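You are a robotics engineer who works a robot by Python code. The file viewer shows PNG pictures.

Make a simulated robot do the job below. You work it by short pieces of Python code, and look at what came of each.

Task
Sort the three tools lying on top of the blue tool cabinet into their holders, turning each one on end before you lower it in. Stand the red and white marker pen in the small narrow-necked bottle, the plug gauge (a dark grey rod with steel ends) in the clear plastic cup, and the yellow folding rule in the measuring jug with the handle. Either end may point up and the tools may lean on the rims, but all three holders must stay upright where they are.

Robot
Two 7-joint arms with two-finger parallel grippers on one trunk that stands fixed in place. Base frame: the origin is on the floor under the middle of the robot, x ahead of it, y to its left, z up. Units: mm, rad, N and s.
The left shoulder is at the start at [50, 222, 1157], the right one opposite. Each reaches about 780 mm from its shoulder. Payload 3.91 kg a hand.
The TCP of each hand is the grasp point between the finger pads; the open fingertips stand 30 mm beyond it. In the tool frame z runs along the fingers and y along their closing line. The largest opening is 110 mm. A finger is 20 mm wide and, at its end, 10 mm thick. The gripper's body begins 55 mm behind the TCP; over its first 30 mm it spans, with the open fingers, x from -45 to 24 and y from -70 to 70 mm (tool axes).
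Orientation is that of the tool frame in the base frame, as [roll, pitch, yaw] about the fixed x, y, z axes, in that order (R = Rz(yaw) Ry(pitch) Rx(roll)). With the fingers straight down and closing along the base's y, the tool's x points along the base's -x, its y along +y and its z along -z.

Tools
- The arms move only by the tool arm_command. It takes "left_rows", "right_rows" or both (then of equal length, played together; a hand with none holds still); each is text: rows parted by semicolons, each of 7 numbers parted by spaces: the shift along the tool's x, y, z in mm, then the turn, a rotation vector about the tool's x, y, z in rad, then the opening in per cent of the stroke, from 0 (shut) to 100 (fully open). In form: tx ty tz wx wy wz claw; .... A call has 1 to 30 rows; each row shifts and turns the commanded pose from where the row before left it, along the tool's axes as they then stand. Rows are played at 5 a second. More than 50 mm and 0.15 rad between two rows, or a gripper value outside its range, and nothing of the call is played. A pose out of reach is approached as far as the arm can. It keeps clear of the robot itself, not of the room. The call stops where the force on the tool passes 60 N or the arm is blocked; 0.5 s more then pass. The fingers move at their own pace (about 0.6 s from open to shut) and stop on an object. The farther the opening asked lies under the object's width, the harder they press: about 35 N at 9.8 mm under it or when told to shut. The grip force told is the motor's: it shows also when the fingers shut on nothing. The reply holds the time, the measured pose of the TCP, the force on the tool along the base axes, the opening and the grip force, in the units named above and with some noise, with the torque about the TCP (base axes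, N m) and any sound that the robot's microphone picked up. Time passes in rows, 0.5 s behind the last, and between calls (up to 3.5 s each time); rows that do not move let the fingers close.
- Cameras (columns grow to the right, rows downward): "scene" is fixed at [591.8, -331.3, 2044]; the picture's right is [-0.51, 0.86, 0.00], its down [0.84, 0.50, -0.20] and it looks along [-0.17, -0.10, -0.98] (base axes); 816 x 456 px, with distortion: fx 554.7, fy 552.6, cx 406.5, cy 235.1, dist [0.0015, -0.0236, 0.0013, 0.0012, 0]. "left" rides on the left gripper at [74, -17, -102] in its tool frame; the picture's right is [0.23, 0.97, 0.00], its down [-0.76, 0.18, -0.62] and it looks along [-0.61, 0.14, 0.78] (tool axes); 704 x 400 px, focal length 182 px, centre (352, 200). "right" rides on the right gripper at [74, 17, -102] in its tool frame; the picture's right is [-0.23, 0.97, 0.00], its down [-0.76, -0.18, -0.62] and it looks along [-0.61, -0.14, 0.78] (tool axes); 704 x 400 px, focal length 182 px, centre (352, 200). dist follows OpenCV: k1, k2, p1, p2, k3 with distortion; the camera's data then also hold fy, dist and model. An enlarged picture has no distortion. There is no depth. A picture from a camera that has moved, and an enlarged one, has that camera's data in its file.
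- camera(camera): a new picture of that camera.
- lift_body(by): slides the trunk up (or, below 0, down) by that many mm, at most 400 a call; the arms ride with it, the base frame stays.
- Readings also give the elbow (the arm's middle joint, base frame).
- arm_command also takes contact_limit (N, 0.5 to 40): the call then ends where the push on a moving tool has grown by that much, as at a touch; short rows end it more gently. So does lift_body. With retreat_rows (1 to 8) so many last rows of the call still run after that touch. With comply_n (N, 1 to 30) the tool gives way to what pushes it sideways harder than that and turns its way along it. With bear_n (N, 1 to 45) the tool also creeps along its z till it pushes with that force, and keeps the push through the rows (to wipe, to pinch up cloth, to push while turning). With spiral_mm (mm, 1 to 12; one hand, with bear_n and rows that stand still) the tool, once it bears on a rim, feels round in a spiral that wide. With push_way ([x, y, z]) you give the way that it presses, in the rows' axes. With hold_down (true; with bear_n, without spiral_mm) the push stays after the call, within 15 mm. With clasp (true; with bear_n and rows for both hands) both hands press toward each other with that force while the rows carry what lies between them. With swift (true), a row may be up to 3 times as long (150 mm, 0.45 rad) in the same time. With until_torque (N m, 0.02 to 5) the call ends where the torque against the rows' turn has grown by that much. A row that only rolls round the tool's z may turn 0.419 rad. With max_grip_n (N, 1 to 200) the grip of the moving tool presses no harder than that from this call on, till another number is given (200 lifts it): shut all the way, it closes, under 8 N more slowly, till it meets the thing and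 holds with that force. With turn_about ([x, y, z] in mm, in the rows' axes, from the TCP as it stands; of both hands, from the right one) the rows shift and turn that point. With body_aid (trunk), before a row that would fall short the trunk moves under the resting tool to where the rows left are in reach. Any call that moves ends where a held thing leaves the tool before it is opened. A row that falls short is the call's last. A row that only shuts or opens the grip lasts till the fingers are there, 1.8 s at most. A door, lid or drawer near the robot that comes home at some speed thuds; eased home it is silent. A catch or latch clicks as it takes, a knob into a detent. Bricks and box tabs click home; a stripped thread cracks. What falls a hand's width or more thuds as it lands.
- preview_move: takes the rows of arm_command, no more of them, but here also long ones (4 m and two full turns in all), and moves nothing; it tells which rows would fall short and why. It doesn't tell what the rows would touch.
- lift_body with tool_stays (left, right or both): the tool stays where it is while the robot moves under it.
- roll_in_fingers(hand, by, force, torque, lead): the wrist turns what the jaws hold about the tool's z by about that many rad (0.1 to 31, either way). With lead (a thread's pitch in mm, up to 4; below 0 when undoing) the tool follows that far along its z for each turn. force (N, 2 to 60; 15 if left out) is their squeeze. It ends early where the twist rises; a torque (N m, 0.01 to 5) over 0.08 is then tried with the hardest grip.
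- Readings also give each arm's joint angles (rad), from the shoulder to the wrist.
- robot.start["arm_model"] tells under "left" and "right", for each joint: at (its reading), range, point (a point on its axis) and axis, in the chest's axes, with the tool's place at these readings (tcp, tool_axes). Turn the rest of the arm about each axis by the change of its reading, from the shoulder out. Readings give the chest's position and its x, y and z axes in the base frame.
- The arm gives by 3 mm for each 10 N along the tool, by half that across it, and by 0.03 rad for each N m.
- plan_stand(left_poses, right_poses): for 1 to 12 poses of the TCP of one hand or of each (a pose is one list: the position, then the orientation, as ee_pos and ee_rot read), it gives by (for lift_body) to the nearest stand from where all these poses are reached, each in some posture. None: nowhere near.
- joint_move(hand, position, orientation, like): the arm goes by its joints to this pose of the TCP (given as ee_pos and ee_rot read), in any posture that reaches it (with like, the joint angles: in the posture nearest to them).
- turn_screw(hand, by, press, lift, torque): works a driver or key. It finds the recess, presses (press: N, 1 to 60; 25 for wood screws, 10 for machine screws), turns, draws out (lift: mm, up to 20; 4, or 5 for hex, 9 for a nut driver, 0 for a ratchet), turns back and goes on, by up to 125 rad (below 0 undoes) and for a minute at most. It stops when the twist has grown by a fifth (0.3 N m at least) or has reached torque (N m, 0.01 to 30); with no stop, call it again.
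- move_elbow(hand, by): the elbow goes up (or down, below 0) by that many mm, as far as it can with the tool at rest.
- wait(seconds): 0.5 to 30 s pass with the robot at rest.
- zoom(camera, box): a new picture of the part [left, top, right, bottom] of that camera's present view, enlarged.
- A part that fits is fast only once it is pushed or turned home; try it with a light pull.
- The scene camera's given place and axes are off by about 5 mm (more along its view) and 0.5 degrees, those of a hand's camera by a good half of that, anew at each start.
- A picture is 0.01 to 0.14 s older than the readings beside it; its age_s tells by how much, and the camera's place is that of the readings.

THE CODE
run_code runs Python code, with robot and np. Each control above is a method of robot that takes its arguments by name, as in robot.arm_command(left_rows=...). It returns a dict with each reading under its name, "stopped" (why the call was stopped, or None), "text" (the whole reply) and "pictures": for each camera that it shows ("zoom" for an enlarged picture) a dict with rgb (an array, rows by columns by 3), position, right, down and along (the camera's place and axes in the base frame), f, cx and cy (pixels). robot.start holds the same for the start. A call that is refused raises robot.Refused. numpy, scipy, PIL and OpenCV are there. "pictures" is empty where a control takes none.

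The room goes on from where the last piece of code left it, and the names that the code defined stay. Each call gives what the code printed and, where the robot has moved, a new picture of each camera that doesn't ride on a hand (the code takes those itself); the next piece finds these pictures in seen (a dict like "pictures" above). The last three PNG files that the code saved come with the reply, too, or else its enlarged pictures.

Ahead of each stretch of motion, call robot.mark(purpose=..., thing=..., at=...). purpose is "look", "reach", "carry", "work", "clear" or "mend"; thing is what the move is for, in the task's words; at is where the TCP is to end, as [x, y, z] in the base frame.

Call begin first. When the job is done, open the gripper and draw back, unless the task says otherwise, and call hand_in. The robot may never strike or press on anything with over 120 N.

Request:
begin()

```text
The code runs in /workdir/runs/start0.
clock: 0.0
left_ee_pos: [340.3, -10.5, 1341.3]
left_ee_rot: [3.141, -0.002, 3.141]
left_ft_force: [-0.5, -0.1, -0.1]
left_wrist_torque: [-0.01, 0.02, -0.02]
left_width: 109.8
left_gripper_force: 0.0
left_joint angles: [2.499, 0.054, -1.606, 1.038, 2.417, -2.011, 1.166]
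left_elbow: [229.8, 218.5, 1395.4]
right_ee_pos: [206.3, -272.4, 1296.4]
right_ee_rot: [-3.14, 0.002, 3.141]
right_ft_force: [0.3, -0.4, -0.3]
right_wrist_torque: [0.02, -0.02, 0.01]
right_width: 110.2
right_gripper_force: 0.1
right_joint angles: [0.251, 2.26, 0.668, 1.925, -0.492, 1.986, -2.37]
right_elbow: [16.4, -444.5, 1355.8]
trunk travel left (down, up): [-399.0, 83.0]
chest position: [0.7, -0.8, 1157.6]
chest axes: [[1.0, -0.0002, 0.0], [0.0002, 1.0, 0.0], [0.0, 0.0, 1.0]]
at 0 s; pictures: scene
```

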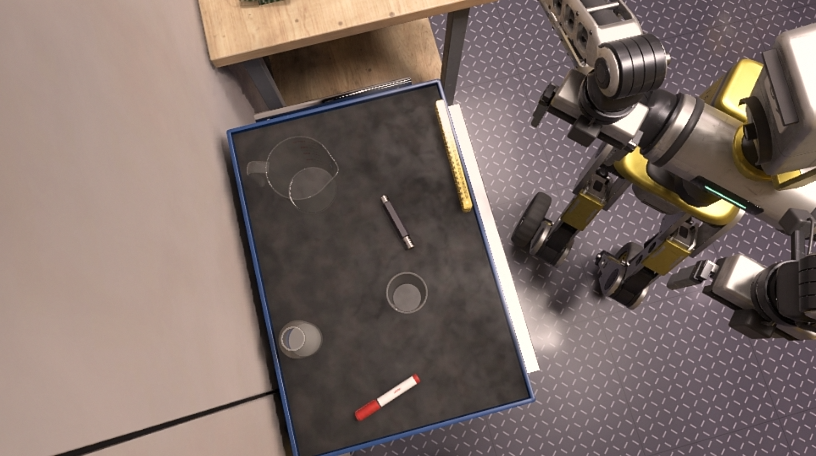

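```python
print(robot.start.keys())
print(robot.start["arm_model"])
p=robot.start["pictures"]["scene"]
print({k:v for k,v in p.items() if k!='rgb'})
from PIL import Image
import cv2
def save(name,pic,s=1):
    im=Image.fromarray(np.asarray(pic['rgb']).astype(np.uint8))
    if s!=1: im=im.resize((int(im.width*s),int(im.height*s)),Image.LANCZOS)
    im.save(name)
z=robot.zoom(camera='scene',box=[200,60,570,456])
print({k:(v if k!='rgb' else v.shape) for k,v in z['pictures']['zoom'].items()})
save('z0.png',z['pictures']['zoom'])
l=robot.camera(camera='left');r=robot.camera(camera='right')
save('l.png',l['pictures']['left']);save('r.png',r['pictures']['right'])
print({k:(v if k!='rgb' else v.shape) for k,v in l['pictures']['left'].items()})
print({k:(v if k!='rgb' else v.shape) for k,v in r['pictures']['right'].items()})
```

```text
dict_keys(['stopped', 'text', 'clock', 'left_ee_pos', 'left_ee_rot', 'left_ft_force', 'left_wrist_torque', 'left_width', 'left_gripper_force', 'left_joint angles', 'left_elbow', 'right_ee_pos', 'right_ee_rot', 'right_ft_force', 'right_wrist_torque', 'right_width', 'right_gripper_force', 'right_joint angles', 'right_elbow', 'trunk travel left (down, up)', 'chest position', 'chest axes', 'pictures', 'arm_model'])
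{'left': {'at': [2.50001, 0.05393, -1.60658, 1.03777, 2.41746, -2.0101, 1.16623], 'range': [[-1.15192, 2.96706], [-0.40143, 2.56563], [-2.56563, 2.56563], [0.03491, 2.51327], [-2.86234, 2.86234], [-2.00713, 2.00713], [-3.00197, 3.00197]], 'point': [[50.0, 157.8, 0.0], [50.0, 222.2, 0.0], [103.4, 227.0, 71.4], [229.1, 218.3, 238.5], [271.5, 152.7, 291.3], [341.3, -10.3, 374.5], [341.3, -10.3, 319.5]], 'axis': [[0.0, -1.0, 0.0], [-0.8012, 0.0, 0.5985], [-0.5976, -0.0538, -0.8], [0.7995, 0.0356, -0.5996], [-0.356, 0.8321, -0.4252], [-0.9194, -0.3934, 0.0], [0.0, 0.0, 1.0]], 'slides': [False, False, False, False, False, False, False], 'tcp': [341.3, -10.3, 184.5], 'tool_axes': [[-1.0, 0.0002, 0.0], [0.0002, 1.0, 0.0], [0.0, 0.0, -1.0]]}, 'right': {'at': [0.2515, 2.2602, 0.66811, 1.92562, -0.49253, 1.98566, -2.37051], 'range': [[-1.15192, 2.96706], [-0.40143, 2.56563], [-2.56563, 2.56563], [0.03491, 2.51327], [-2.86234, 2.86234], [-2.00713, 2.00713], [-3.00197, 3.00197]], 'point': [[50.0, -157.8, 0.0], [50.0, -222.2, 0.0], [35.9, -291.1, 55.0], [15.7, -444.0, 196.5], [77.7, -397.0, 249.8], [206.2, -272.1, 328.8], [206.3, -272.1, 273.8]], 'axis': [[0.0, -1.0, 0.0], [-0.9685, 0.0, -0.2489], [-0.1583, -0.7716, 0.6161], [-0.7507, 0.4994, 0.4325], [0.6564, 0.6376, 0.4032], [-0.6966, 0.7174, -0.0003], [0.0004, -0.0001, -1.0]], 'slides': [False, False, False, False, False, False, False], 'tcp': [206.3, -272.1, 138.8], 'tool_axes': [[-1.0, 0.0004, -0.0004], [0.0004, 1.0, -0.0001], [0.0004, -0.0001, -1.0]]}}
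{'position': array([ 591.8, -331.3, 2044. ]), 'right': array([-0.507 ,  0.8619,  0.    ]), 'down': array([ 0.8441,  0.4965, -0.2026]), 'along': array([-0.1746, -0.1027, -0.9793]), 'f': 554.7, 'cx': 406.5, 'cy': 235.1, 'fy': 552.6, 'dist': array([ 0.0015, -0.0236,  0.0013,  0.0012,  0.    ]), 'model': 'radial', 'age_s': 0.066}
{'position': array([ 591.8, -331.3, 2044. ]), 'right': array([-0.507 ,  0.8619,  0.    ]), 'down': array([ 0.8441,  0.4965, -0.2026]), 'along': array([-0.1746, -0.1027, -0.9793]), 'f': 630.3, 'cx': 432.8, 'cy': 200.4, 'age_s': 0.066, 'rgb': (453, 816, 3)}
{'position': array([ 267.7,  -27.1, 1444.2]), 'right': array([-0.2269,  0.974 , -0.0015]), 'down': array([0.7622, 0.1784, 0.6223]), 'along': array([ 0.6064,  0.1401, -0.7827]), 'f': 182.5, 'cx': 352.0, 'cy': 200.0, 'age_s': 0.053, 'rgb': (400, 704, 3)}
{'position': array([ 133.9, -254.9, 1398.4]), 'right': array([2.270e-01, 9.739e-01, 3.000e-04]), 'down': array([ 0.7617, -0.1778,  0.6231]), 'along': array([ 0.6068, -0.1413, -0.7822]), 'f': 182.5, 'cx': 352.0, 'cy': 200.0, 'age_s': 0.043, 'rgb': (400, 704, 3)}
at 0 s; pictures: z0.png, l.png, r.png
```

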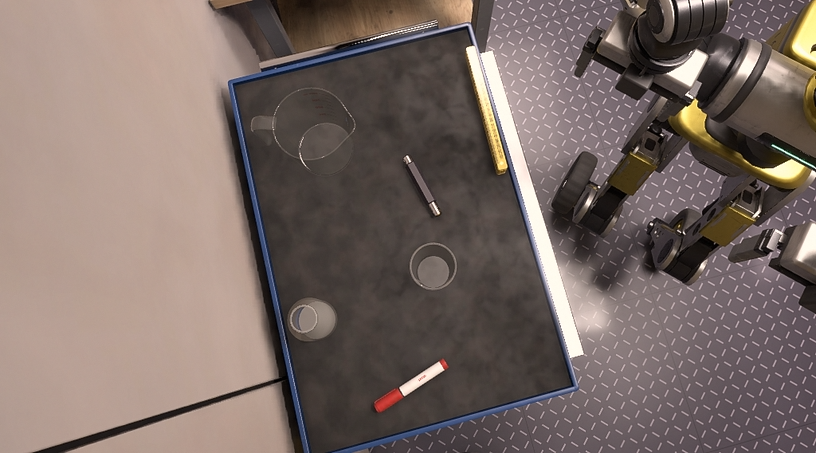

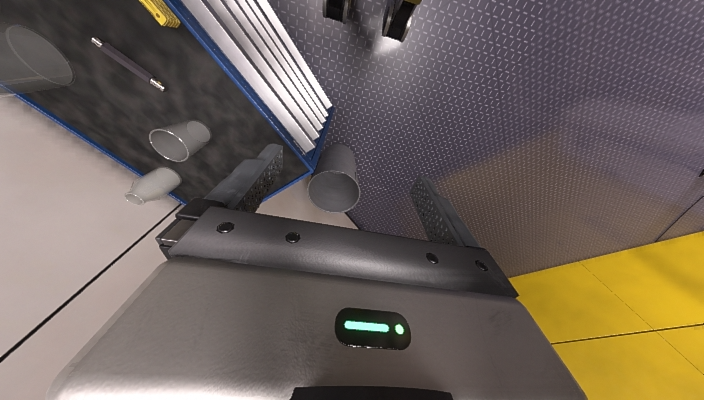

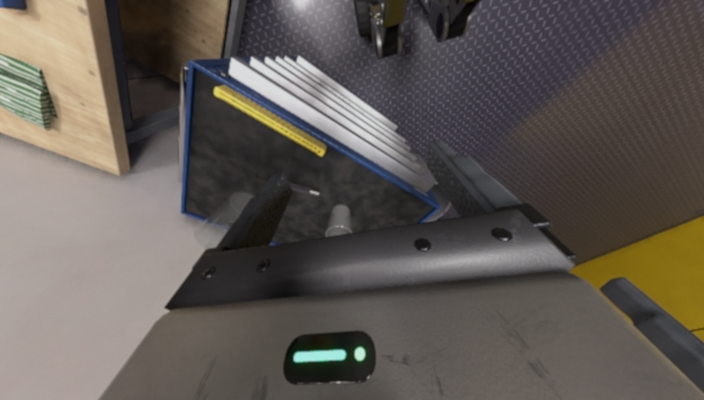

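```python
from scipy.spatial.transform import Rotation as Rot
def ray(p,u,v):
    fy=p.get('fy',p['f'])
    if 'dist' in p:
        K=np.array([[p['f'],0,p['cx']],[0,fy,p['cy']],[0,0,1]])
        x,y=cv2.undistortPoints(np.array([[[u,v]]],float),K,np.array(p['dist']))[0,0]
    else:
        x=(u-p['cx'])/p['f'];y=(v-p['cy'])/fy
    d=x*np.array(p['right'])+y*np.array(p['down'])+np.array(p['along'])
    return np.array(p['position'],float),d/np.linalg.norm(d)
def atz(p,u,v,z):
    o,d=ray(p,u,v);return o+d*(z-o[2])/d[2]
def proj(p,X):
    X=np.asarray(X,float)-p['position']
    z=X@p['along'];x=X@p['right']/z;y=X@p['down']/z
    if 'dist' in p:
        k1,k2,p1,p2,k3=p['dist'];r2=x*x+y*y;c=1+k1*r2+k2*r2*r2+k3*r2**3
        x,y=x*c+2*p1*x*y+p2*(r2+2*x*x),y*c+p1*(r2+2*y*y)+2*p2*x*y
    return np.stack([p['cx']+p['f']*x,p['cy']+p.get('fy',p['f'])*y],-1)
def tri(*obs):
    A=np.zeros((3,3));b=np.zeros(3);rs=[ray(*o) for o in obs]
    for o,d in rs:
        M=np.eye(3)-np.outer(d,d);A+=M;b+=M@o
    X=np.linalg.solve(A,b)
    return X,[round(float(np.linalg.norm(np.cross(X-o,d))),1) for o,d in rs]
np.set_printoptions(precision=3,suppress=True)
def zoom(cam,box,name=None):
    p=robot.zoom(camera=cam,box=[int(b) for b in box])['pictures']['zoom']
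    if name: save(name,p)
    return p
S0=robot.start['pictures']['scene'];L0=l['pictures']['left'];R0=r['pictures']['right']
zs1=zoom('scene',[340,170,520,330],'a.png')
zl1=zoom('left',[70,0,230,210],'b.png')
zr1=zoom('right',[170,40,460,250],'c.png')
for q in (zs1,zl1,zr1): print(q['f'],q['cx'],q['cy'],q['rgb'].shape)
```

```text
1563.1 341.9 184.2 (453, 816, 3)
347.7 670.5 381.0 (400, 704, 3)
347.7 422.5 304.8 (400, 704, 3)
at 0 s; pictures: a.png, b.png, c.png
```

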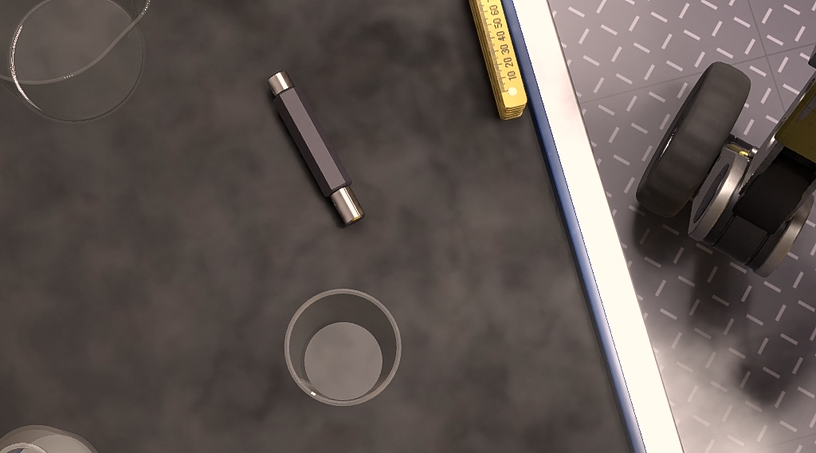

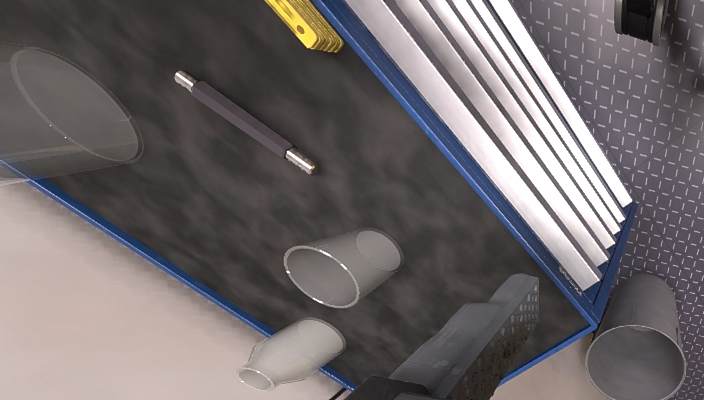

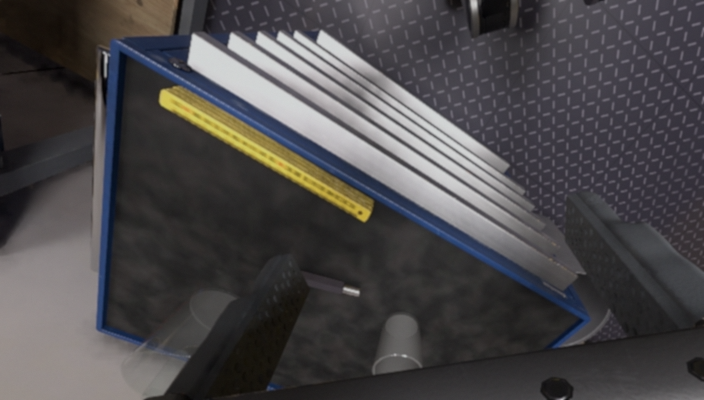

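```python
def zc(cam,u,v,w,name=None):
    W,H=(816,456) if cam=='scene' else (704,400)
    h=w*H/W
    l_=np.clip(u-w/2,0,W-w);t_=np.clip(v-h/2,0,H-h)
    return zoom(cam,[round(l_),round(t_),round(l_+w),round(t_+h)],name)
print(tri((zs1,277,74),(zl1,177,75)),tri((zs1,355,220),(zl1,314,170),(zr1,359,292)))
print('cup rim',tri((zs1,343,347),(zl1,321,276)), 'cup base',tri((zs1,343,361),(zl1,379,250)))
zs_b=zc('scene',300,340,136,'a.png')
zl_b=zc('left',160,165,160,'b.png')
zs_m=zc('scene',388,397,136,'c.png')
```

```text
(array([ 357.343, -522.718,  974.885]), [1.7, 1.7]) (array([ 419.421, -421.666,  971.586]), [1.9, 1.8, 1.1])
cup rim (array([ 506.532, -380.59 , 1060.78 ]), [0.4, 0.4]) cup base (array([ 507.374, -379.766,  963.991]), [1.6, 1.6])
at 0 s; pictures: a.png, b.png, c.png
```

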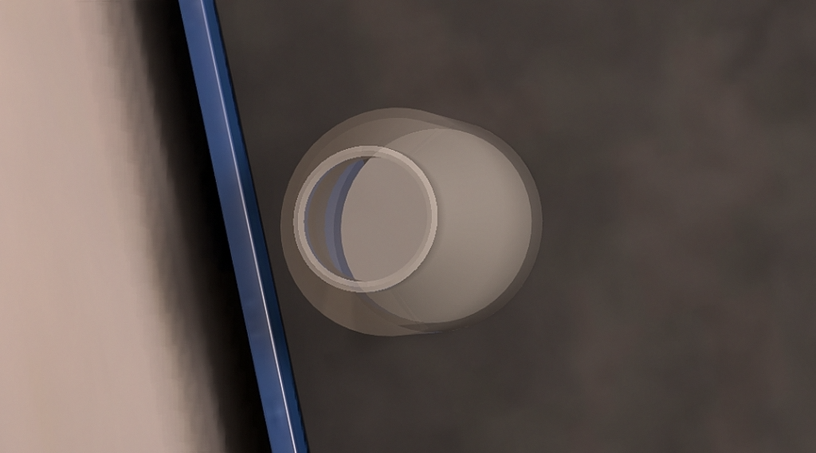

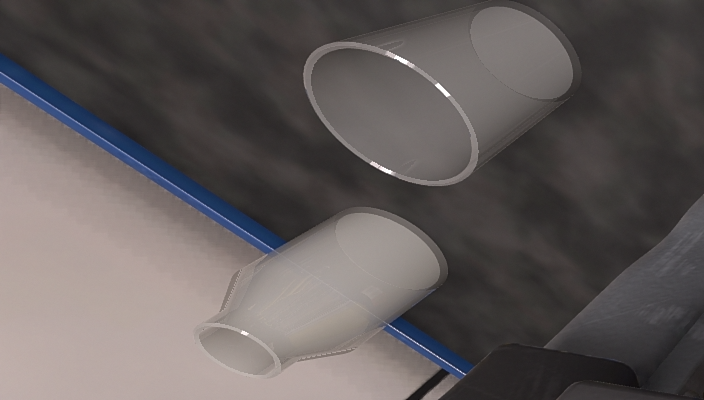

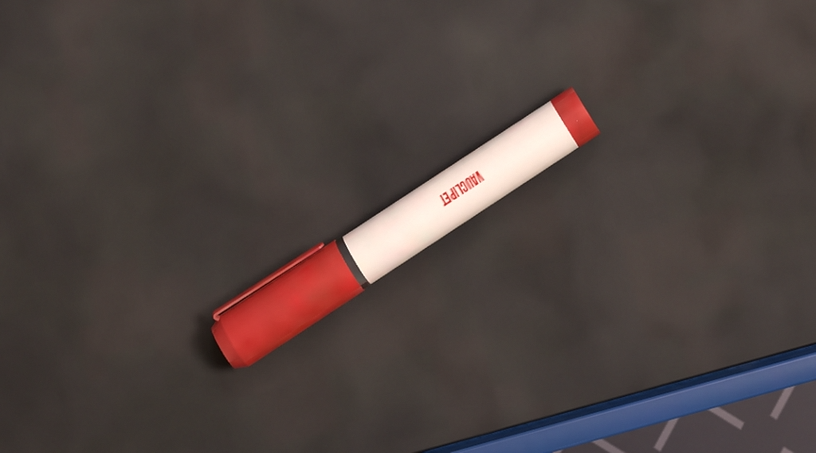

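```python
zs_r=zc('scene',452,155,230,'a.png')
zs_j=zc('scene',298,172,170,'b.png')
zr_r=zc('right',268,118,160,'c.png')
```

```text
at 0 s; pictures: a.png, b.png, c.png
```

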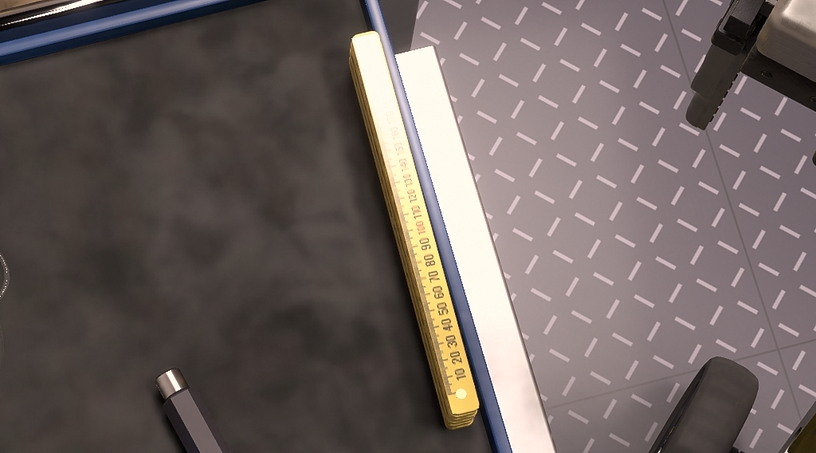

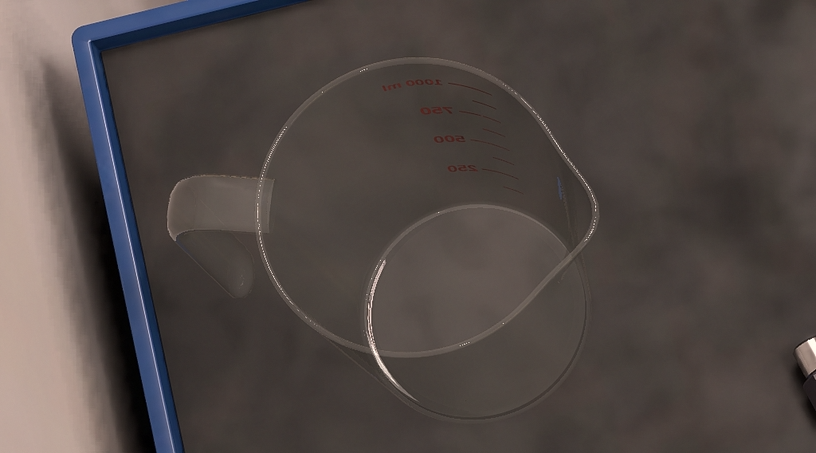

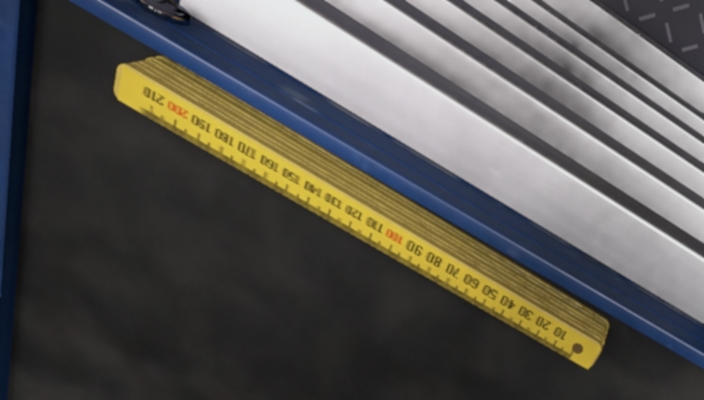

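```python
print('rivet',tri((zs_r,461,394),(zr_r,577,349)), tri((zs_r,461,394),(zr_r,577,349),(zl1,301,30)))
print('rule far end top',tri((zs_r,365,33),(zr_r,116,81)))
print('rule near end top',tri((zs_r,464,412),(zr_r,596,358)))
print('bottle rim',tri((zs_b,365.5,219),(zl_b,237,349)),'base',tri((zs_b,437,226),(zl_b,388,250)))
print('cup rim',tri((zs1,343,347),(zl_b,391,114)),'base',tri((zs1,343,361),(zl_b,522,53)))
print('corner front-left (top of lip)',tri((S0,534,400),(zl1,595,324),(zr1,587,318)))
print('corner front-right',tri((S0,440,82),(zr1,113,42)))
print('corner back-right',tri((zs_j,78,32),(zr1,99,330)))
print('jug base',tri((zs_j,478,312),(zl1,77,104)))
zl_j=zc('left',45,70,140,'a.png')
zr_j=zc('right',230,220,120,'b.png')
zl_r=zc('left',160,30,120,'c.png')
```

```text
rivet (array([ 288.964, -371.206,  995.23 ]), [1.5, 1.5]) (array([ 290.3  , -371.158,  994.084]), [2.6, 1.1, 2.4])
rule far end top (array([ 126.862, -526.137,  991.741]), [0.3, 0.3])
rule near end top (array([ 296.753, -364.187,  993.217]), [2.1, 2.1])
bottle rim (array([ 675.873, -507.862, 1076.653]), [0.9, 0.9]) base (array([ 675.578, -507.09 ,  966.045]), [0.9, 0.9])
cup rim (array([ 507.017, -380.205, 1061.406]), [0.9, 0.9]) base (array([ 507.591, -379.621,  965.812]), [1.7, 1.7])
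corner front-left (top of lip) (array([550.793, -80.407, 972.861]), [0.7, 0.4, 0.9])
corner front-right (array([  77.406, -552.421,  968.443]), [2.7, 2.7])
corner back-right (array([ 396.961, -874.289,  967.935]), [0.3, 0.3])
jug base (array([ 414.177, -656.094,  961.815]), [0.4, 0.4])
at 0 s; pictures: a.png, b.png, c.png
```

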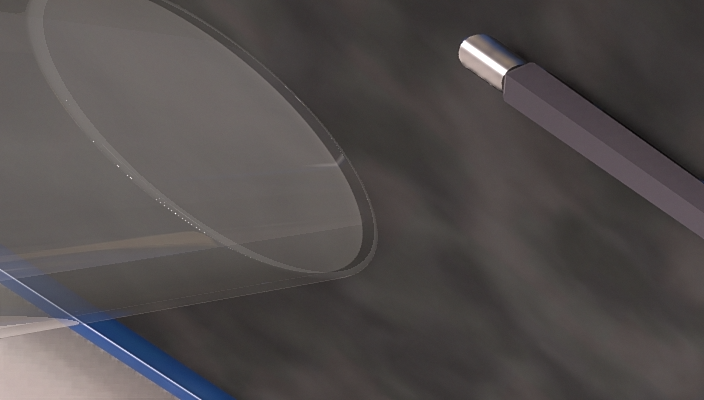

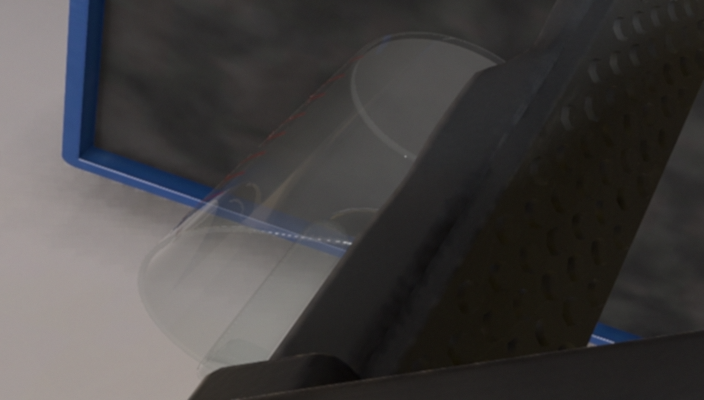

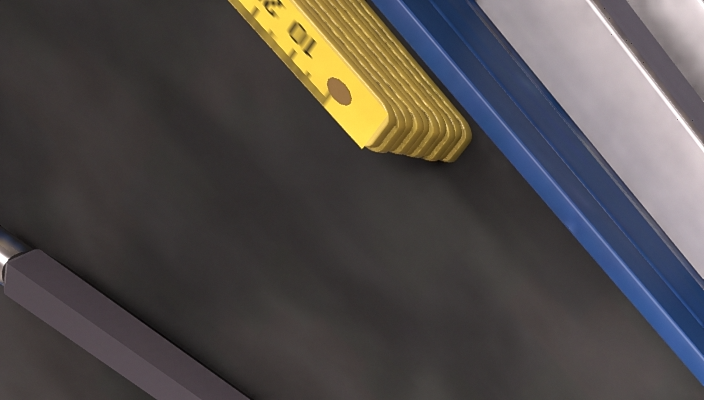

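```python
zs_h=zc('scene',595,95,200,'a.png')
zs_h2=zc('scene',740,290,180,'b.png')
zl_f=zc('left',340,200,380,'c.png')
ZT=962
for n,(u,v) in dict(tail=(586,110),cap=(221,348),t1=(572,88),t2=(600,132),c1=(337,238),c2=(367,288),w1=(343,236),w2=(371,283),clip=(214,316)).items():
    print(n,atz(zs_m,u,v,ZT+9))
def fitcirc(P):
    P=np.array(P)[:,:2];A=np.c_[2*P,np.ones(len(P))];s=np.linalg.lstsq(A,(P**2).sum(1),rcond=None)[0]
    r=np.sqrt(s[2]+s[0]**2+s[1]**2);return s[:2],r,np.abs(np.linalg.norm(P-s[:2],axis=1)-r).max()
rim=[(257,220),(285,127),(362,68),(420,58),(490,75),(300,323),(390,358),(465,347),(268,275)]
for z in (1100,1110,1120,1130,1140):
    print(z,fitcirc([atz(zs_j,u,v,z) for u,v in rim]),atz(zs_j,599,212,z))
print('jug base',fitcirc([atz(zs_j,u,v,ZT+2) for u,v in [(365,320),(384,258),(438,209),(490,202),(591,300),(560,385),(470,423),(410,404)]]))
print('cup rim out',fitcirc([atz(zs1,u,v,1061) for u,v in [(285,347),(402,347),(343,289),(343,406)]]))
print('cup base in',fitcirc([atz(zs1,u,v,965) for u,v in [(304,361),(383,361),(343,322),(343,400)]]))
print('bot rim in',fitcirc([atz(zs_b,u,v,1077) for u,v in [(304,220),(427,217),(368,157),(363,281)]]))
print('bot rim out',fitcirc([atz(zs_b,u,v,1077) for u,v in [(293,220),(438,217),(368,146),(363,292)]]))
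print('bot base in',fitcirc([atz(zs_b,u,v,965) for u,v in [(341,228),(532,224),(440,129),(432,324)]]))
```

```text
tail [ 625.301 -286.719  971.   ]
cap [ 745.184 -348.595  971.   ]
t1 [ 621.713 -293.94   971.   ]
t2 [ 628.881 -279.516  971.   ]
c1 [ 698.582 -334.47   971.   ]
c2 [ 706.714 -318.6    971.   ]
w1 [ 697.11  -333.158  971.   ]
w2 [ 704.792 -318.294  971.   ]
clip [ 738.143 -355.477  971.   ]
1100 (array([ 414.824, -658.214]), np.float64(59.93563816975438), np.float64(1.2743833258732167)) [ 380.485 -595.949 1100.   ]
1110 (array([ 416.699, -654.751]), np.float64(59.300726748467966), np.float64(1.2608835025029208)) [ 382.723 -593.145 1110.   ]
1120 (array([ 418.573, -651.288]), np.float64(58.66581532718134), np.float64(1.247383679132021)) [ 384.962 -590.342 1120.   ]
1130 (array([ 420.448, -647.825]), np.float64(58.03090390589149), np.float64(1.2338838557648089)) [ 387.2   -587.538 1130.   ]
1140 (array([ 422.323, -644.362]), np.float64(57.39599248459425), np.float64(1.2203840324052422)) [ 389.439 -584.735 1140.   ]
jug base (array([ 414.654, -655.285]), np.float64(49.24131705955831), np.float64(1.1084020718184178))
cup rim out (array([ 506.143, -380.517]), np.float64(36.76703762492301), np.float64(0.006211502213524511))
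cup base in (array([ 505.937, -380.523]), np.float64(27.007138382359376), np.float64(0.20098135598427547))
bot rim in (array([ 675.121, -508.456]), np.float64(17.68686844932291), np.float64(0.07362927361164395))
bot rim out (array([ 675.1  , -508.469]), np.float64(20.838687382215735), np.float64(0.09981445349506757))
bot base in (array([ 675.076, -508.016]), np.float64(30.821678312889034), np.float64(0.058908812950456024))
at 0 s; pictures: a.png, b.png, c.png
```

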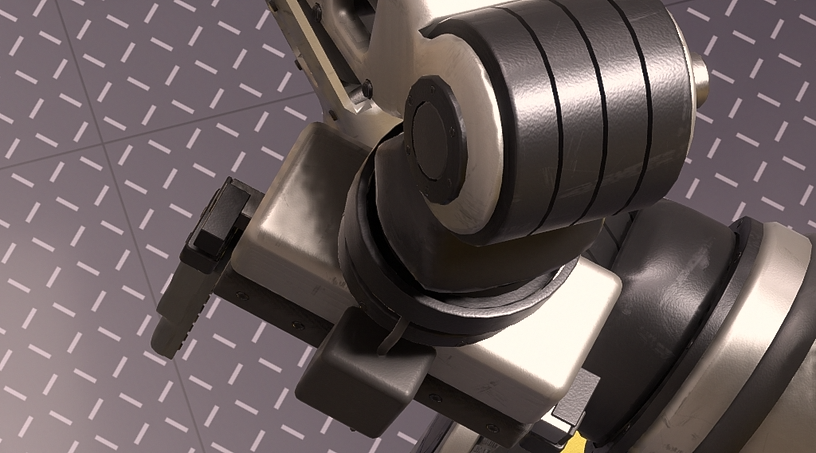

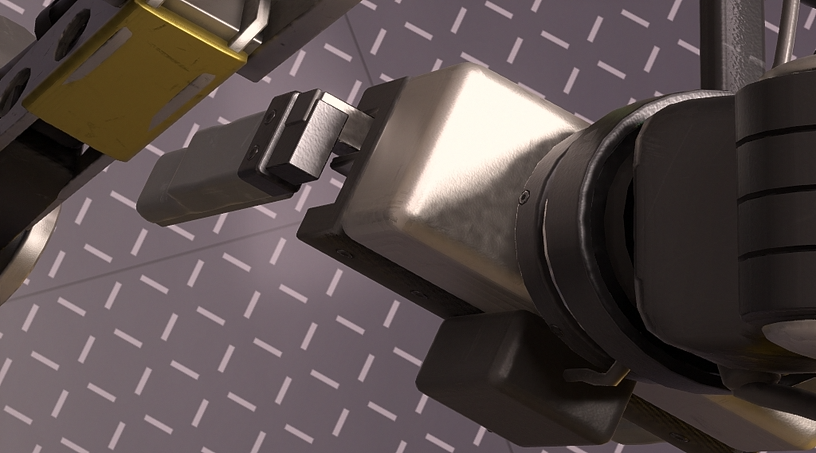

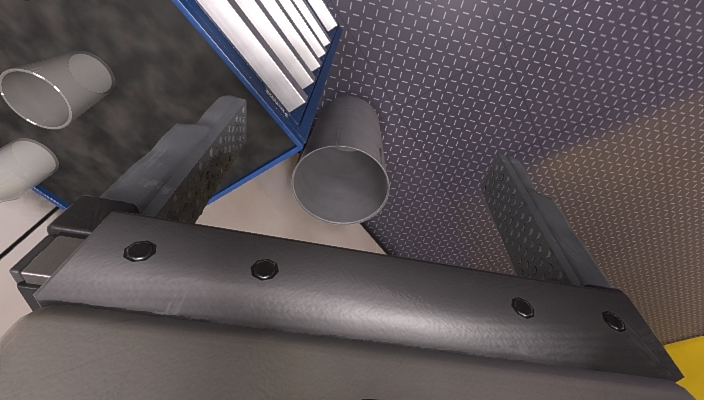

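```python
def pose(d,h='right'):
    return np.array(d[h+'_ee_pos'],float),Rot.from_euler('xyz',d[h+'_ee_rot']).as_matrix()
def boxedges(lo,hi):
    import itertools
    C=[np.array(c) for c in itertools.product(*zip(lo,hi))]
    return [(a,b) for i,a in enumerate(C) for b in C[i+1:] if (a!=b).sum()==1]
def circ(c,r,n=36,u=(1,0,0),v=(0,1,0)):
    t=np.linspace(0,2*np.pi,n+1);P=np.array(c)+r*(np.outer(np.cos(t),u)+np.outer(np.sin(t),v))
    return list(zip(P[:-1],P[1:]))
def draw(p,groups,name):
    im=np.ascontiguousarray(np.asarray(p['rgb']).astype(np.uint8)).copy()
    for E,col in groups:
        for a,b in E:
            if (np.array(a)-p['position'])@p['along']<5 or (np.array(b)-p['position'])@p['along']<5: continue
            A=proj(p,a)*16;B=proj(p,b)*16
            if max(np.abs(A).max(),np.abs(B).max())>1e6: continue
            cv2.line(im,tuple(int(x) for x in A),tuple(int(x) for x in B),col,1,cv2.LINE_AA,4)
    Image.fromarray(im).save(name)
def tf(E,P,R): return [(P+R@a,P+R@b) for a,b in E]
def fingers(w): return boxedges((-10,w/2,-40),(10,w/2+10,30))+boxedges((-10,-w/2-10,-40),(10,-w/2,30))
G=fingers(110)+boxedges((-24,-62,-110),(24,62,-55))+circ((0,0,-125),42)
P,R=pose(robot.start);draw(zs_h,[(tf(G,P,R),(0,255,0))],'a.png')
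draw(R0,[(tf(fingers(110),P,R),(0,255,0))],'c.png')
P,R=pose(robot.start,'left');draw(zs_h2,[(tf(G,P,R),(0,255,0))],'b.png')
zr_f=zc('right',360,190,340)
P,R=pose(robot.start);draw(zr_f,[(tf(fingers(110),P,R),(0,255,0))],'c.png')
```

```text
at 0 s; pictures: a.png, b.png, c.png
```

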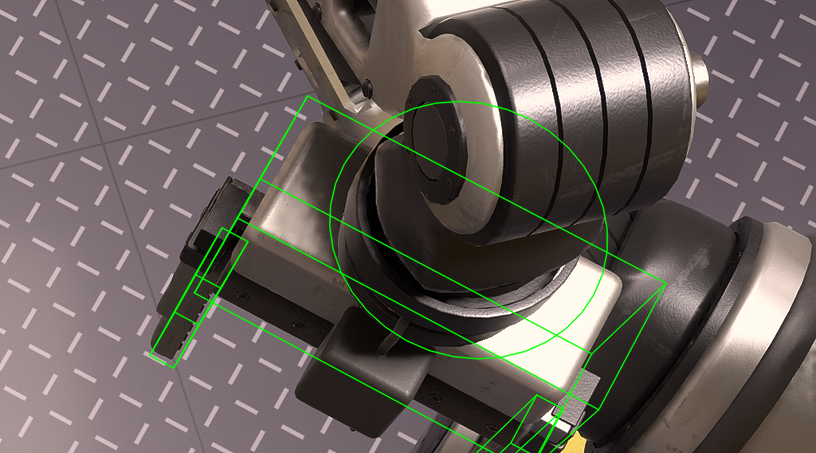

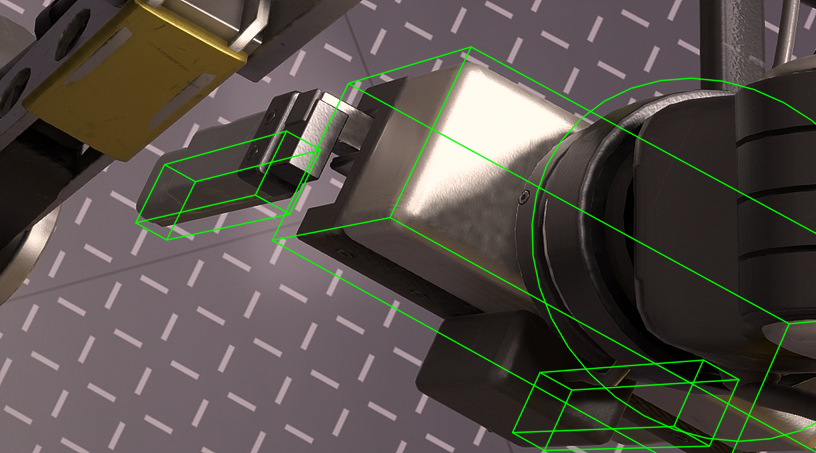

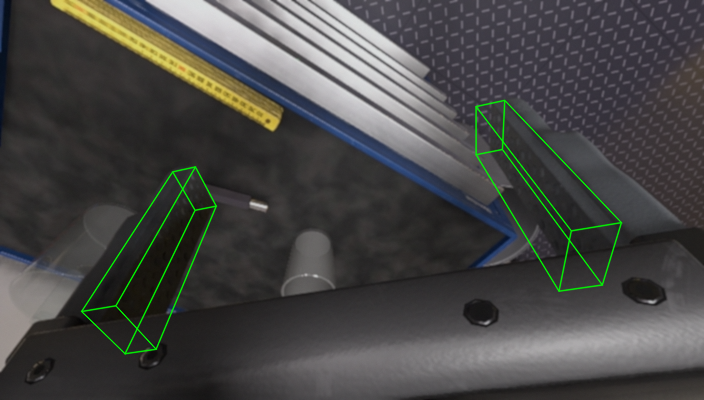

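```python
zs_g=zc('scene',398,222,136,'a.png')
zl_g=zc('left',128,64,118,'b.png')
zs_w=zoom('scene',[130,0,540,228],'c.png')
M=robot.start['arm_model']['right']
q0=np.array(M['at']);LIM=np.array(M['range']);PT=np.array(M['point']);AX=np.array(M['axis']);AX/=np.linalg.norm(AX,axis=1)[:,None]
CH=np.array(robot.start['chest position'])
def fk(q,ch=None):
    ch=CH if ch is None else ch
    Rm=np.eye(3);t=np.zeros(3);pts=[];axs=[]
    for i in range(7):
        pts.append(Rm@PT[i]+t+ch);axs.append(Rm@AX[i])
        Ri=Rot.from_rotvec(AX[i]*(q[i]-q0[i])).as_matrix()
        t=t+Rm@(PT[i]-Ri@PT[i]);Rm=Rm@Ri
    return Rm@np.array(M['tcp'])+t+ch,Rm@np.array(M['tool_axes']).T,np.array(pts),np.array(axs)
def ik(P,R,q,it=30,ch=None):
    q=q.copy();mid=LIM.mean(1);half=(LIM[:,1]-LIM[:,0])/2
    for k in range(it):
        p,Rm,pts,axs=fk(q,ch)
        e=np.r_[(P-p)/300,Rot.from_matrix(R@Rm.T).as_rotvec()]
        J=np.r_[np.cross(axs,p-pts).T/300,axs.T]
        Ji=J.T@np.linalg.inv(J@J.T+1e-4*np.eye(6))
        g=-((q-mid)/half)**5*0.02*(k<5)
        q=np.clip(q+Ji@e+(np.eye(7)-Ji@J)@g,LIM[:,0],LIM[:,1])
        if k>5 and np.linalg.norm(e)<1e-4:break
    return q,np.linalg.norm(e)
print(fk(q0)[0],fk(q0)[2])
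```

```text
[ 207.  -272.9 1296.4] [[  50.7 -158.6 1157.6]
 [  50.7 -223.  1157.6]
 [  36.6 -291.9 1212.6]
 [  16.4 -444.8 1354.1]
 [  78.4 -397.8 1407.4]
 [ 206.9 -272.9 1486.4]
 [ 207.  -272.9 1431.4]]
at 0 s; pictures: a.png, b.png, c.png
```

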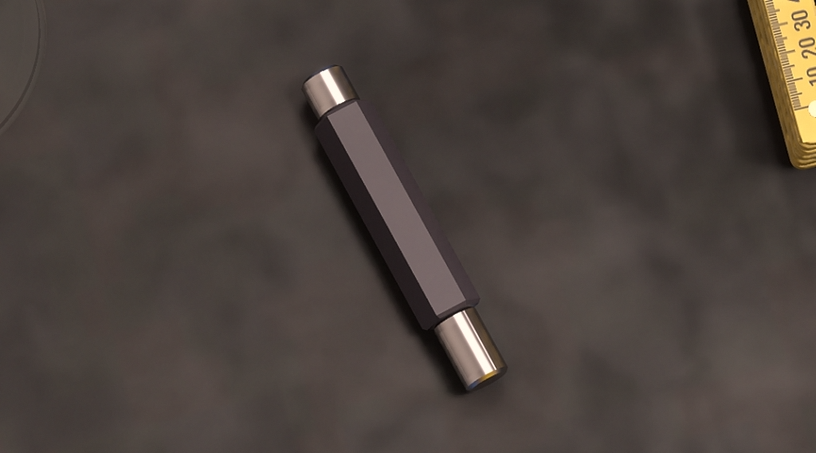

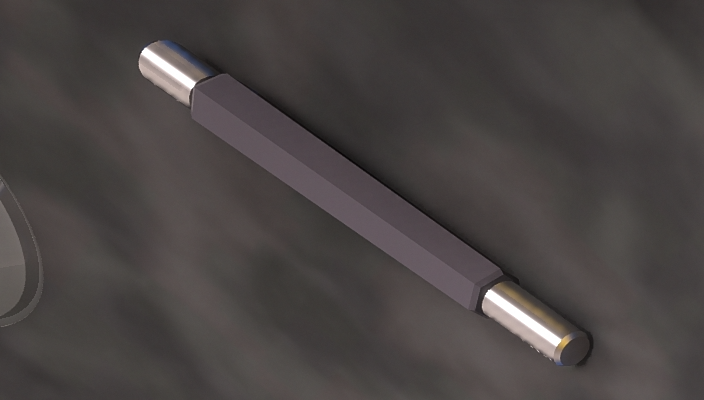

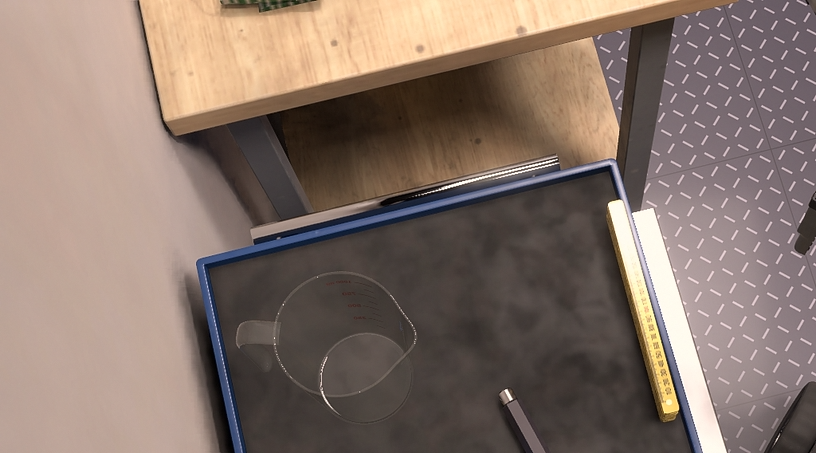

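```python
for n,(u,v) in dict(short=(322,73),hex1=(338,111),hex2=(451,315),long=(488,381),s1=(303,86),s2=(344,66),h1=(421,326),h2=(480,297),l1=(466,386),l2=(507,365)).items():
    print(n,atz(zs_g,u,v,970.5))
print(tri((zs_g,488,381),(zl_g,574,350)))
print('bench corner',tri((zs_w,163,121),(R0,120,176)))
Z=np.array([0,0,1.])
def unit(v): v=np.array(v,float);return v/np.linalg.norm(v)
def az(d): return np.array([np.cos(np.radians(d)),np.sin(np.radians(d)),0])
def Rgrasp(a,al,s=-1):
    al=np.radians(al);z=-np.cos(al)*Z+np.sin(al)*a;x=s*(np.cos(al)*a+np.sin(al)*Z)
    return np.c_[x,np.cross(z,x),z]
def Rrel(h,al,s=-1):
    al=np.radians(al);z=np.cos(al)*h-np.sin(al)*Z;x=s*(-np.cos(al)*Z-np.sin(al)*h)
    return np.c_[x,np.cross(z,x),z]
def rotpath(R0_,R1_,extra=0):
    # swing of the tool's z + roll about it; extra adds full turns to the roll
    z0,z1=R0_[:,2],R1_[:,2];c=np.cross(z0,z1);s=np.linalg.norm(c)
    sw=c/s*np.arctan2(s,z0@z1) if s>1e-9 else np.zeros(3)
    Rs=Rot.from_rotvec(sw).as_matrix()@R0_
    tw=Rot.from_matrix(Rs.T@R1_).as_rotvec()[2]+2*np.pi*extra
    f=lambda t: Rot.from_rotvec(sw*t).as_matrix()@R0_@Rot.from_rotvec([0,0,tw*t]).as_matrix()
    f.tw=tw;f.sw=np.linalg.norm(sw)
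    return f
def bez(pts):
    pts=np.array(pts,float)
    def f(t):
        p=pts
        while len(p)>1:p=p[:-1]*(1-t)+p[1:]*t
        return p[0]
    return f
def ss(t,a=0,b=1):
    t=np.clip((t-a)/(b-a),0,1);return t*t*(3-2*t)
def sim(poses,q,show=5,ch=None):
    Q=[]
    for i,ps in enumerate(poses):
        q,e=ik(ps[0],ps[1],q,ch=ch);Q.append(q)
        if show and (i%show==0 or i==len(poses)-1) or e>0.01: print(i,ps[0].round(0),q.round(2),'elbow',fk(q,ch)[2][3].round(0),'ERR %.3f'%e if e>0.01 else '')
    return np.array(Q)
mT=np.array([625.3,-286.7,970.5]);mC=np.array([745.2,-348.6,971]);ma=unit((mC-mT)*[1,1,0])
BOT=np.array([675.5,-508,1076.6]);CUP=np.array([506.6,-380.3,1061]);JUG=np.array([415,-656,1106])
al=40
Rg=Rgrasp(ma,al);Pg=mT+ma*(12-12.8);Pg[2]=ZT+31
P0,R0_=pose(robot.start)
f=rotpath(R0_,Rg);b=bez([P0,P0+[200,0,-50],Pg+[-40,20,130],Pg])
Q=sim([(b(t),f(ss(t,0,.8))) for t in np.linspace(0,1,21)],q0)
qg=Q[-1]
for hd,ex in ((-25,0),(-25,-1),(-25,1)):
    h=az(hd);Rr=Rrel(h,al);Pr=BOT-22.4*h+[0,0,155]
    f=rotpath(Rg,Rr,ex);print('twist',f.tw,f.sw)
    if abs(f.tw)>4.5: continue
    b=bez([Pg,Pg+[0,0,200],Pr+[0,100,20],Pr])
    Q=sim([(b(t),f(ss(t,0.1,1))) for t in np.linspace(0,1,31)],qg)
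```

```text
short [ 354.991 -524.222  970.5  ]
hex1 [ 363.649 -512.738  970.5  ]
hex2 [ 404.842 -444.244  970.5  ]
long [ 417.87  -422.333  970.5  ]
s1 [ 362.151 -527.415  970.5  ]
s2 [ 349.113 -519.069  970.5  ]
h1 [ 413.123 -450.954  970.5  ]
h2 [ 394.662 -439.018  970.5  ]
l1 [ 423.021 -427.768  970.5  ]
l2 [ 410.013 -419.624  970.5  ]
(array([ 419.794, -421.106,  971.578]), [2.1, 2.1])
bench corner (array([  261.59 , -1044.226,   894.461]), [0.9, 0.9])
0 [ 206. -272. 1296.] [ 0.25  2.26  0.67  1.93 -0.49  1.99 -2.37] elbow [  16. -445. 1354.] 
5 [ 350. -272. 1246.] [-0.11  2.38  0.65  1.83 -0.81  1.64 -2.39] elbow [  90. -420. 1378.] 
10 [ 475. -272. 1175.] [-0.39  2.5   0.61  1.81 -1.21  1.21 -2.05] elbow [ 160. -392. 1378.] 
15 [ 570. -276. 1088.] [-0.76  2.57  0.65  1.69 -1.67  1.   -1.65] elbow [ 239. -375. 1332.] 
20 [ 625. -286.  993.] [-1.15  2.57  0.81  1.44 -1.9   0.95 -1.62] elbow [ 291. -373. 1251.] 
twist 3.1130271344114973 0.1768138325166894
0 [ 625. -286.  993.] [-1.15  2.57  0.81  1.44 -1.9   0.95 -1.62] elbow [ 291. -373. 1251.] 
5 [ 627. -295. 1082.] [-0.99  2.55  0.85  1.41 -1.73  1.05 -1.77] elbow [ 271. -377. 1287.] 
10 [ 633. -319. 1148.] [-0.91  2.53  0.89  1.31 -1.64  1.11 -1.48] elbow [ 257. -382. 1303.] 
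15 [ 640. -355. 1195.] [-0.87  2.5   0.91  1.19 -1.61  1.12 -0.86] elbow [ 248. -388. 1309.] 
20 [ 647. -399. 1223.] [-0.86  2.47  0.92  1.08 -1.59  1.08 -0.16] elbow [ 243. -395. 1307.] 
25 [ 653. -448. 1235.] [-0.87  2.44  0.91  0.95 -1.55  1.02  0.38] elbow [ 241. -403. 1301.] 
30 [ 655. -499. 1232.] [-0.92  2.41  0.91  0.8  -1.47  0.97  0.48] elbow [ 243. -409. 1289.] 
twist -3.170158172768089 0.1768138325166894
0 [ 625. -286.  993.] [-1.15  2.57  0.81  1.44 -1.9   0.95 -1.62] elbow [ 291. -373. 1251.] 
5 [ 627. -295. 1082.] [-0.99  2.55  0.84  1.41 -1.72  1.04 -1.87] elbow [ 271. -376. 1288.] 
10 [ 633. -319. 1148.] [-0.89  2.54  0.86  1.31 -1.62  1.09 -2.53] elbow [ 257. -379. 1307.] 
13 [ 637. -339. 1178.] [-0.86  2.53  0.86  1.24 -1.59  1.1  -3.  ] elbow [ 250. -382. 1313.] ERR 0.073
14 [ 638. -347. 1187.] [-0.84  2.53  0.85  1.22 -1.57  1.09 -3.  ] elbow [ 248. -382. 1315.] ERR 0.272
15 [ 640. -355. 1195.] [-0.84  2.52  0.85  1.19 -1.57  1.09 -3.  ] elbow [ 247. -384. 1315.] ERR 0.474
16 [ 641. -363. 1202.] [-0.84  2.51  0.86  1.17 -1.57  1.09 -3.  ] elbow [ 245. -386. 1314.] ERR 0.680
17 [ 643. -372. 1208.] [-0.84  2.5   0.87  1.15 -1.57  1.09 -3.  ] elbow [ 244. -388. 1314.] ERR 0.885
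18 [ 644. -381. 1214.] [-0.84  2.5   0.88  1.12 -1.57  1.08 -3.  ] elbow [ 243. -390. 1313.] ERR 1.090
19 [ 646. -390. 1219.] [-0.84  2.49  0.88  1.1  -1.57  1.08 -3.  ] elbow [ 243. -392. 1311.] ERR 1.292
20 [ 647. -399. 1223.] [-0.85  2.48  0.89  1.08 -1.57  1.07 -3.  ] elbow [ 242. -394. 1310.] ERR 1.489
21 [ 649. -409. 1227.] [-0.85  2.47  0.9   1.05 -1.57  1.07 -3.  ] elbow [ 242. -396. 1308.] ERR 1.680
22 [ 650. -418. 1230.] [-0.86  2.46  0.91  1.02 -1.57  1.06 -3.  ] elbow [ 242. -398. 1306.] ERR 1.867
23 [ 651. -428. 1232.] [-0.87  2.44  0.93  0.94 -1.38  1.04 -3.  ] elbow [ 240. -403. 1301.] ERR 2.031
25 [ 653. -448. 1235.] [-0.94  2.41  1.08  0.95  1.47 -1.09 -2.2 ] elbow [ 245. -410. 1286.] 
30 [ 655. -499. 1232.] [-0.97  2.39  1.06  0.8   1.56 -1.02 -2.66] elbow [ 246. -414. 1279.] 
twist 9.396212441591084 0.1768138325166894
at 0 s; pictures: none, as the robot has not moved
```

```python
def rows_from(P,R,poses):
    out=[]
    for p,r,w in poses:
        d=R.T@(p-P);rv=Rot.from_matrix(R.T@r).as_rotvec()
        out.append(' '.join('%.3f'%x for x in d)+' '+' '.join('%.5f'%x for x in rv)+' %.2f'%np.clip(w/1.1,0,100))
        P,R=p,r
    return out
def resample(fn,vmax=42,wmax=0.14,acc=(0.35,0.3),n=400):
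    ts=np.linspace(0,1,n+1);ps=[fn(t) for t in ts]
    ds=[max(np.linalg.norm(b[0]-a[0])/vmax,Rot.from_matrix(a[1].T@b[1]).magnitude()/wmax,1e-6) for a,b in zip(ps[:-1],ps[1:])]
    s=np.r_[0,np.cumsum(ds)];S=s[-1];sm=(s[1:]+s[:-1])/2
    v=np.minimum(1,np.minimum(np.sqrt(2*acc[0]*sm),np.sqrt(2*acc[1]*(S-sm))))
    T=np.r_[0,np.cumsum(np.array(ds)/v)];N=int(np.ceil(T[-1]))
    return [fn(np.interp(T[-1]*k/N,T,ts)) for k in range(1,N+1)]
state=robot.start
def cur(): return pose(state)
def show(d):
    for k in ('stopped','clock','right_ee_pos','right_ee_rot','right_ft_force','right_wrist_torque','right_width','right_gripper_force','right_joint angles','right_elbow','chest position'):
        if k in d: print(k,d[k])
    for k in d:
        if k not in robot.start: print(k,d[k])
def preview(poses):
    P,R=cur();r=robot.preview_move(right_rows='; '.join(rows_from(P,R,poses)));print(r['text']);return r
h=az(-25);Rr=Rrel(h,al);Pr=BOT-22.4*h+[0,0,155]
f1=rotpath(R0_,Rg);b1=bez([P0,P0+[200,0,-50],Pg+[-40,20,130],Pg])
f2=rotpath(Rg,Rr);b2=bez([Pg,Pg+[0,0,200],Pr+[0,100,20],Pr])
seq=[(b1(t),f1(ss(t,0,.8)),50) for t in np.linspace(0,1,9)[1:]]+[(b2(t),f2(ss(t,0.1,1)),50) for t in np.linspace(0,1,13)[1:]]+[(Pr-[0,0,d],Rr,50) for d in (60,125)]
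preview(seq);
```

```text
every row is in reach
at 0 s; pictures: scene
```

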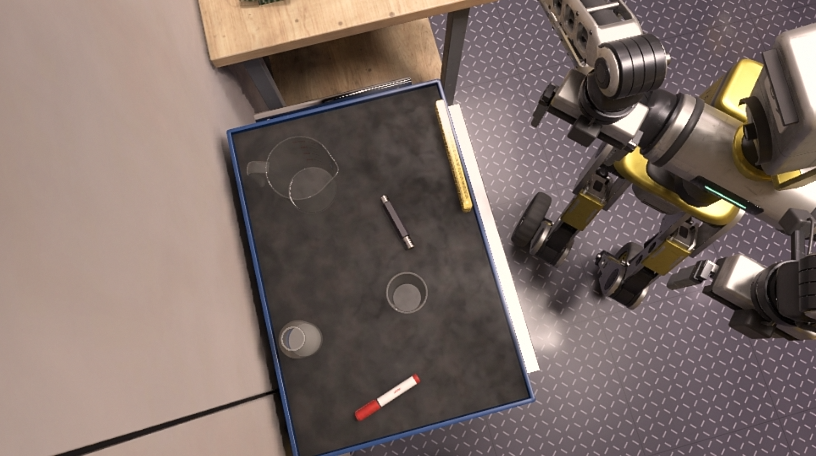

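```python
def go(poses,**kw):
    global state,last
    assert len(poses)<=30,len(poses)
    P,R=cur()
    state=robot.arm_command(right_rows='; '.join(rows_from(P,R,poses)),**kw)
    last=poses[-1]
    show(state);P,R=cur()
    print('rows',len(poses),'err',P-last[0],Rot.from_matrix(last[1].T@R).as_rotvec())
    return state
Ppre=Pg+[0,0,50]-8*ma
b1=bez([P0,P0+[200,5,-50],Ppre+[-50,25,100],Ppre])
poses=resample(lambda t:(b1(t),f1(ss(t,0,.9)),110-70*ss(t,.1,.7)))
robot.mark(purpose='reach',thing='red and white marker pen',at=[float(x) for x in Pg])
go(poses)
R1=robot.camera(camera='right')['pictures']['right'];save('a.png',R1)
zr1b=zc('right',352,185,160,'b.png')
```

```text
stopped None
clock 3.4
right_ee_pos [616.9, -284.2, 1041.8]
right_ee_rot [-3.141, 0.692, 2.667]
right_ft_force [0.3, -0.2, -0.4]
right_wrist_torque [-0.02, 0.04, -0.02]
right_width 41.8
right_gripper_force 0.0
right_joint angles [-1.028, 2.56, 0.805, 1.477, -1.794, 1.002, -1.695]
right_elbow [277.0, -373.6, 1275.8]
chest position [0.8, -0.7, 1158.1]
right joints allow a turn about the tool's z of [4.712, -1.222]
rows 15 err [-0.581 -1.537 -1.2  ] [-0.001  0.006 -0.002]
at 3 s; pictures: scene, a.png, b.png
```

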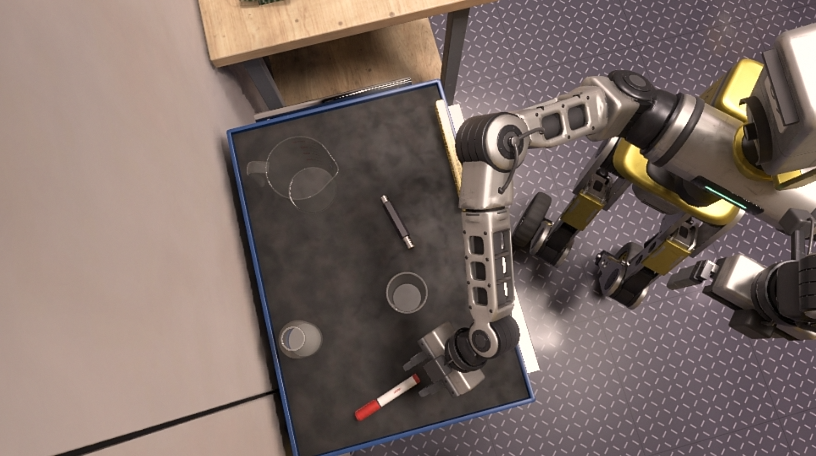

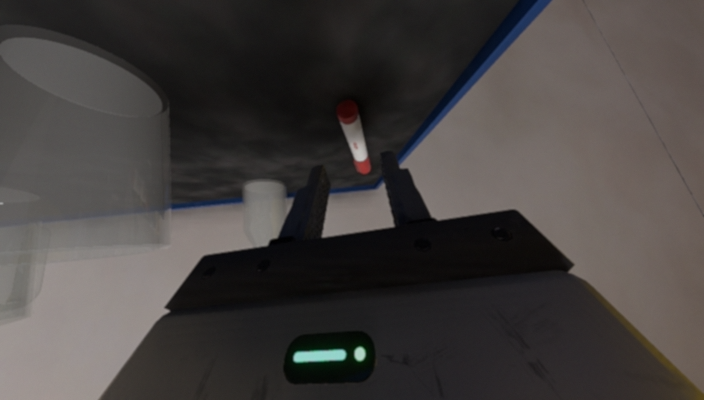

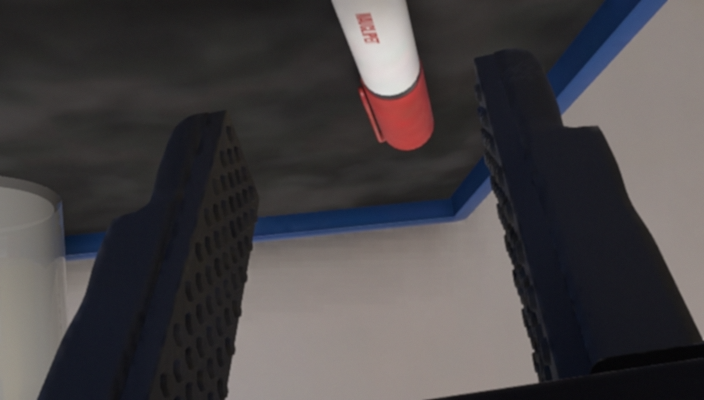

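```python
st1=state
zr1c=zc('right',352,135,160,'a.png')
zs1c=zc('scene',420,378,136,'b.png')
P,R=cur()
def cyl(A,B,r):
    d=unit(B-A);u=unit(np.cross(d,[0.01,0.02,1]) if abs(d[2])<.9 else np.cross(d,[1,0,0]));v=np.cross(d,u)
    return circ(A,r,24,u,v)+circ(B,r,24,u,v)+[(A,B)]
draw(zr1c,[(tf(fingers(state['right_width']),P,R),(0,255,0)),(cyl(mT,mC,8.3),(0,255,255))],'c.png')
print(R.T@(zr1c['position']-P),R.T@zr1c['along'])
```

```text
[  73.273   19.27  -102.293] [-0.607 -0.142  0.782]
at 3 s; pictures: a.png, b.png, c.png
```

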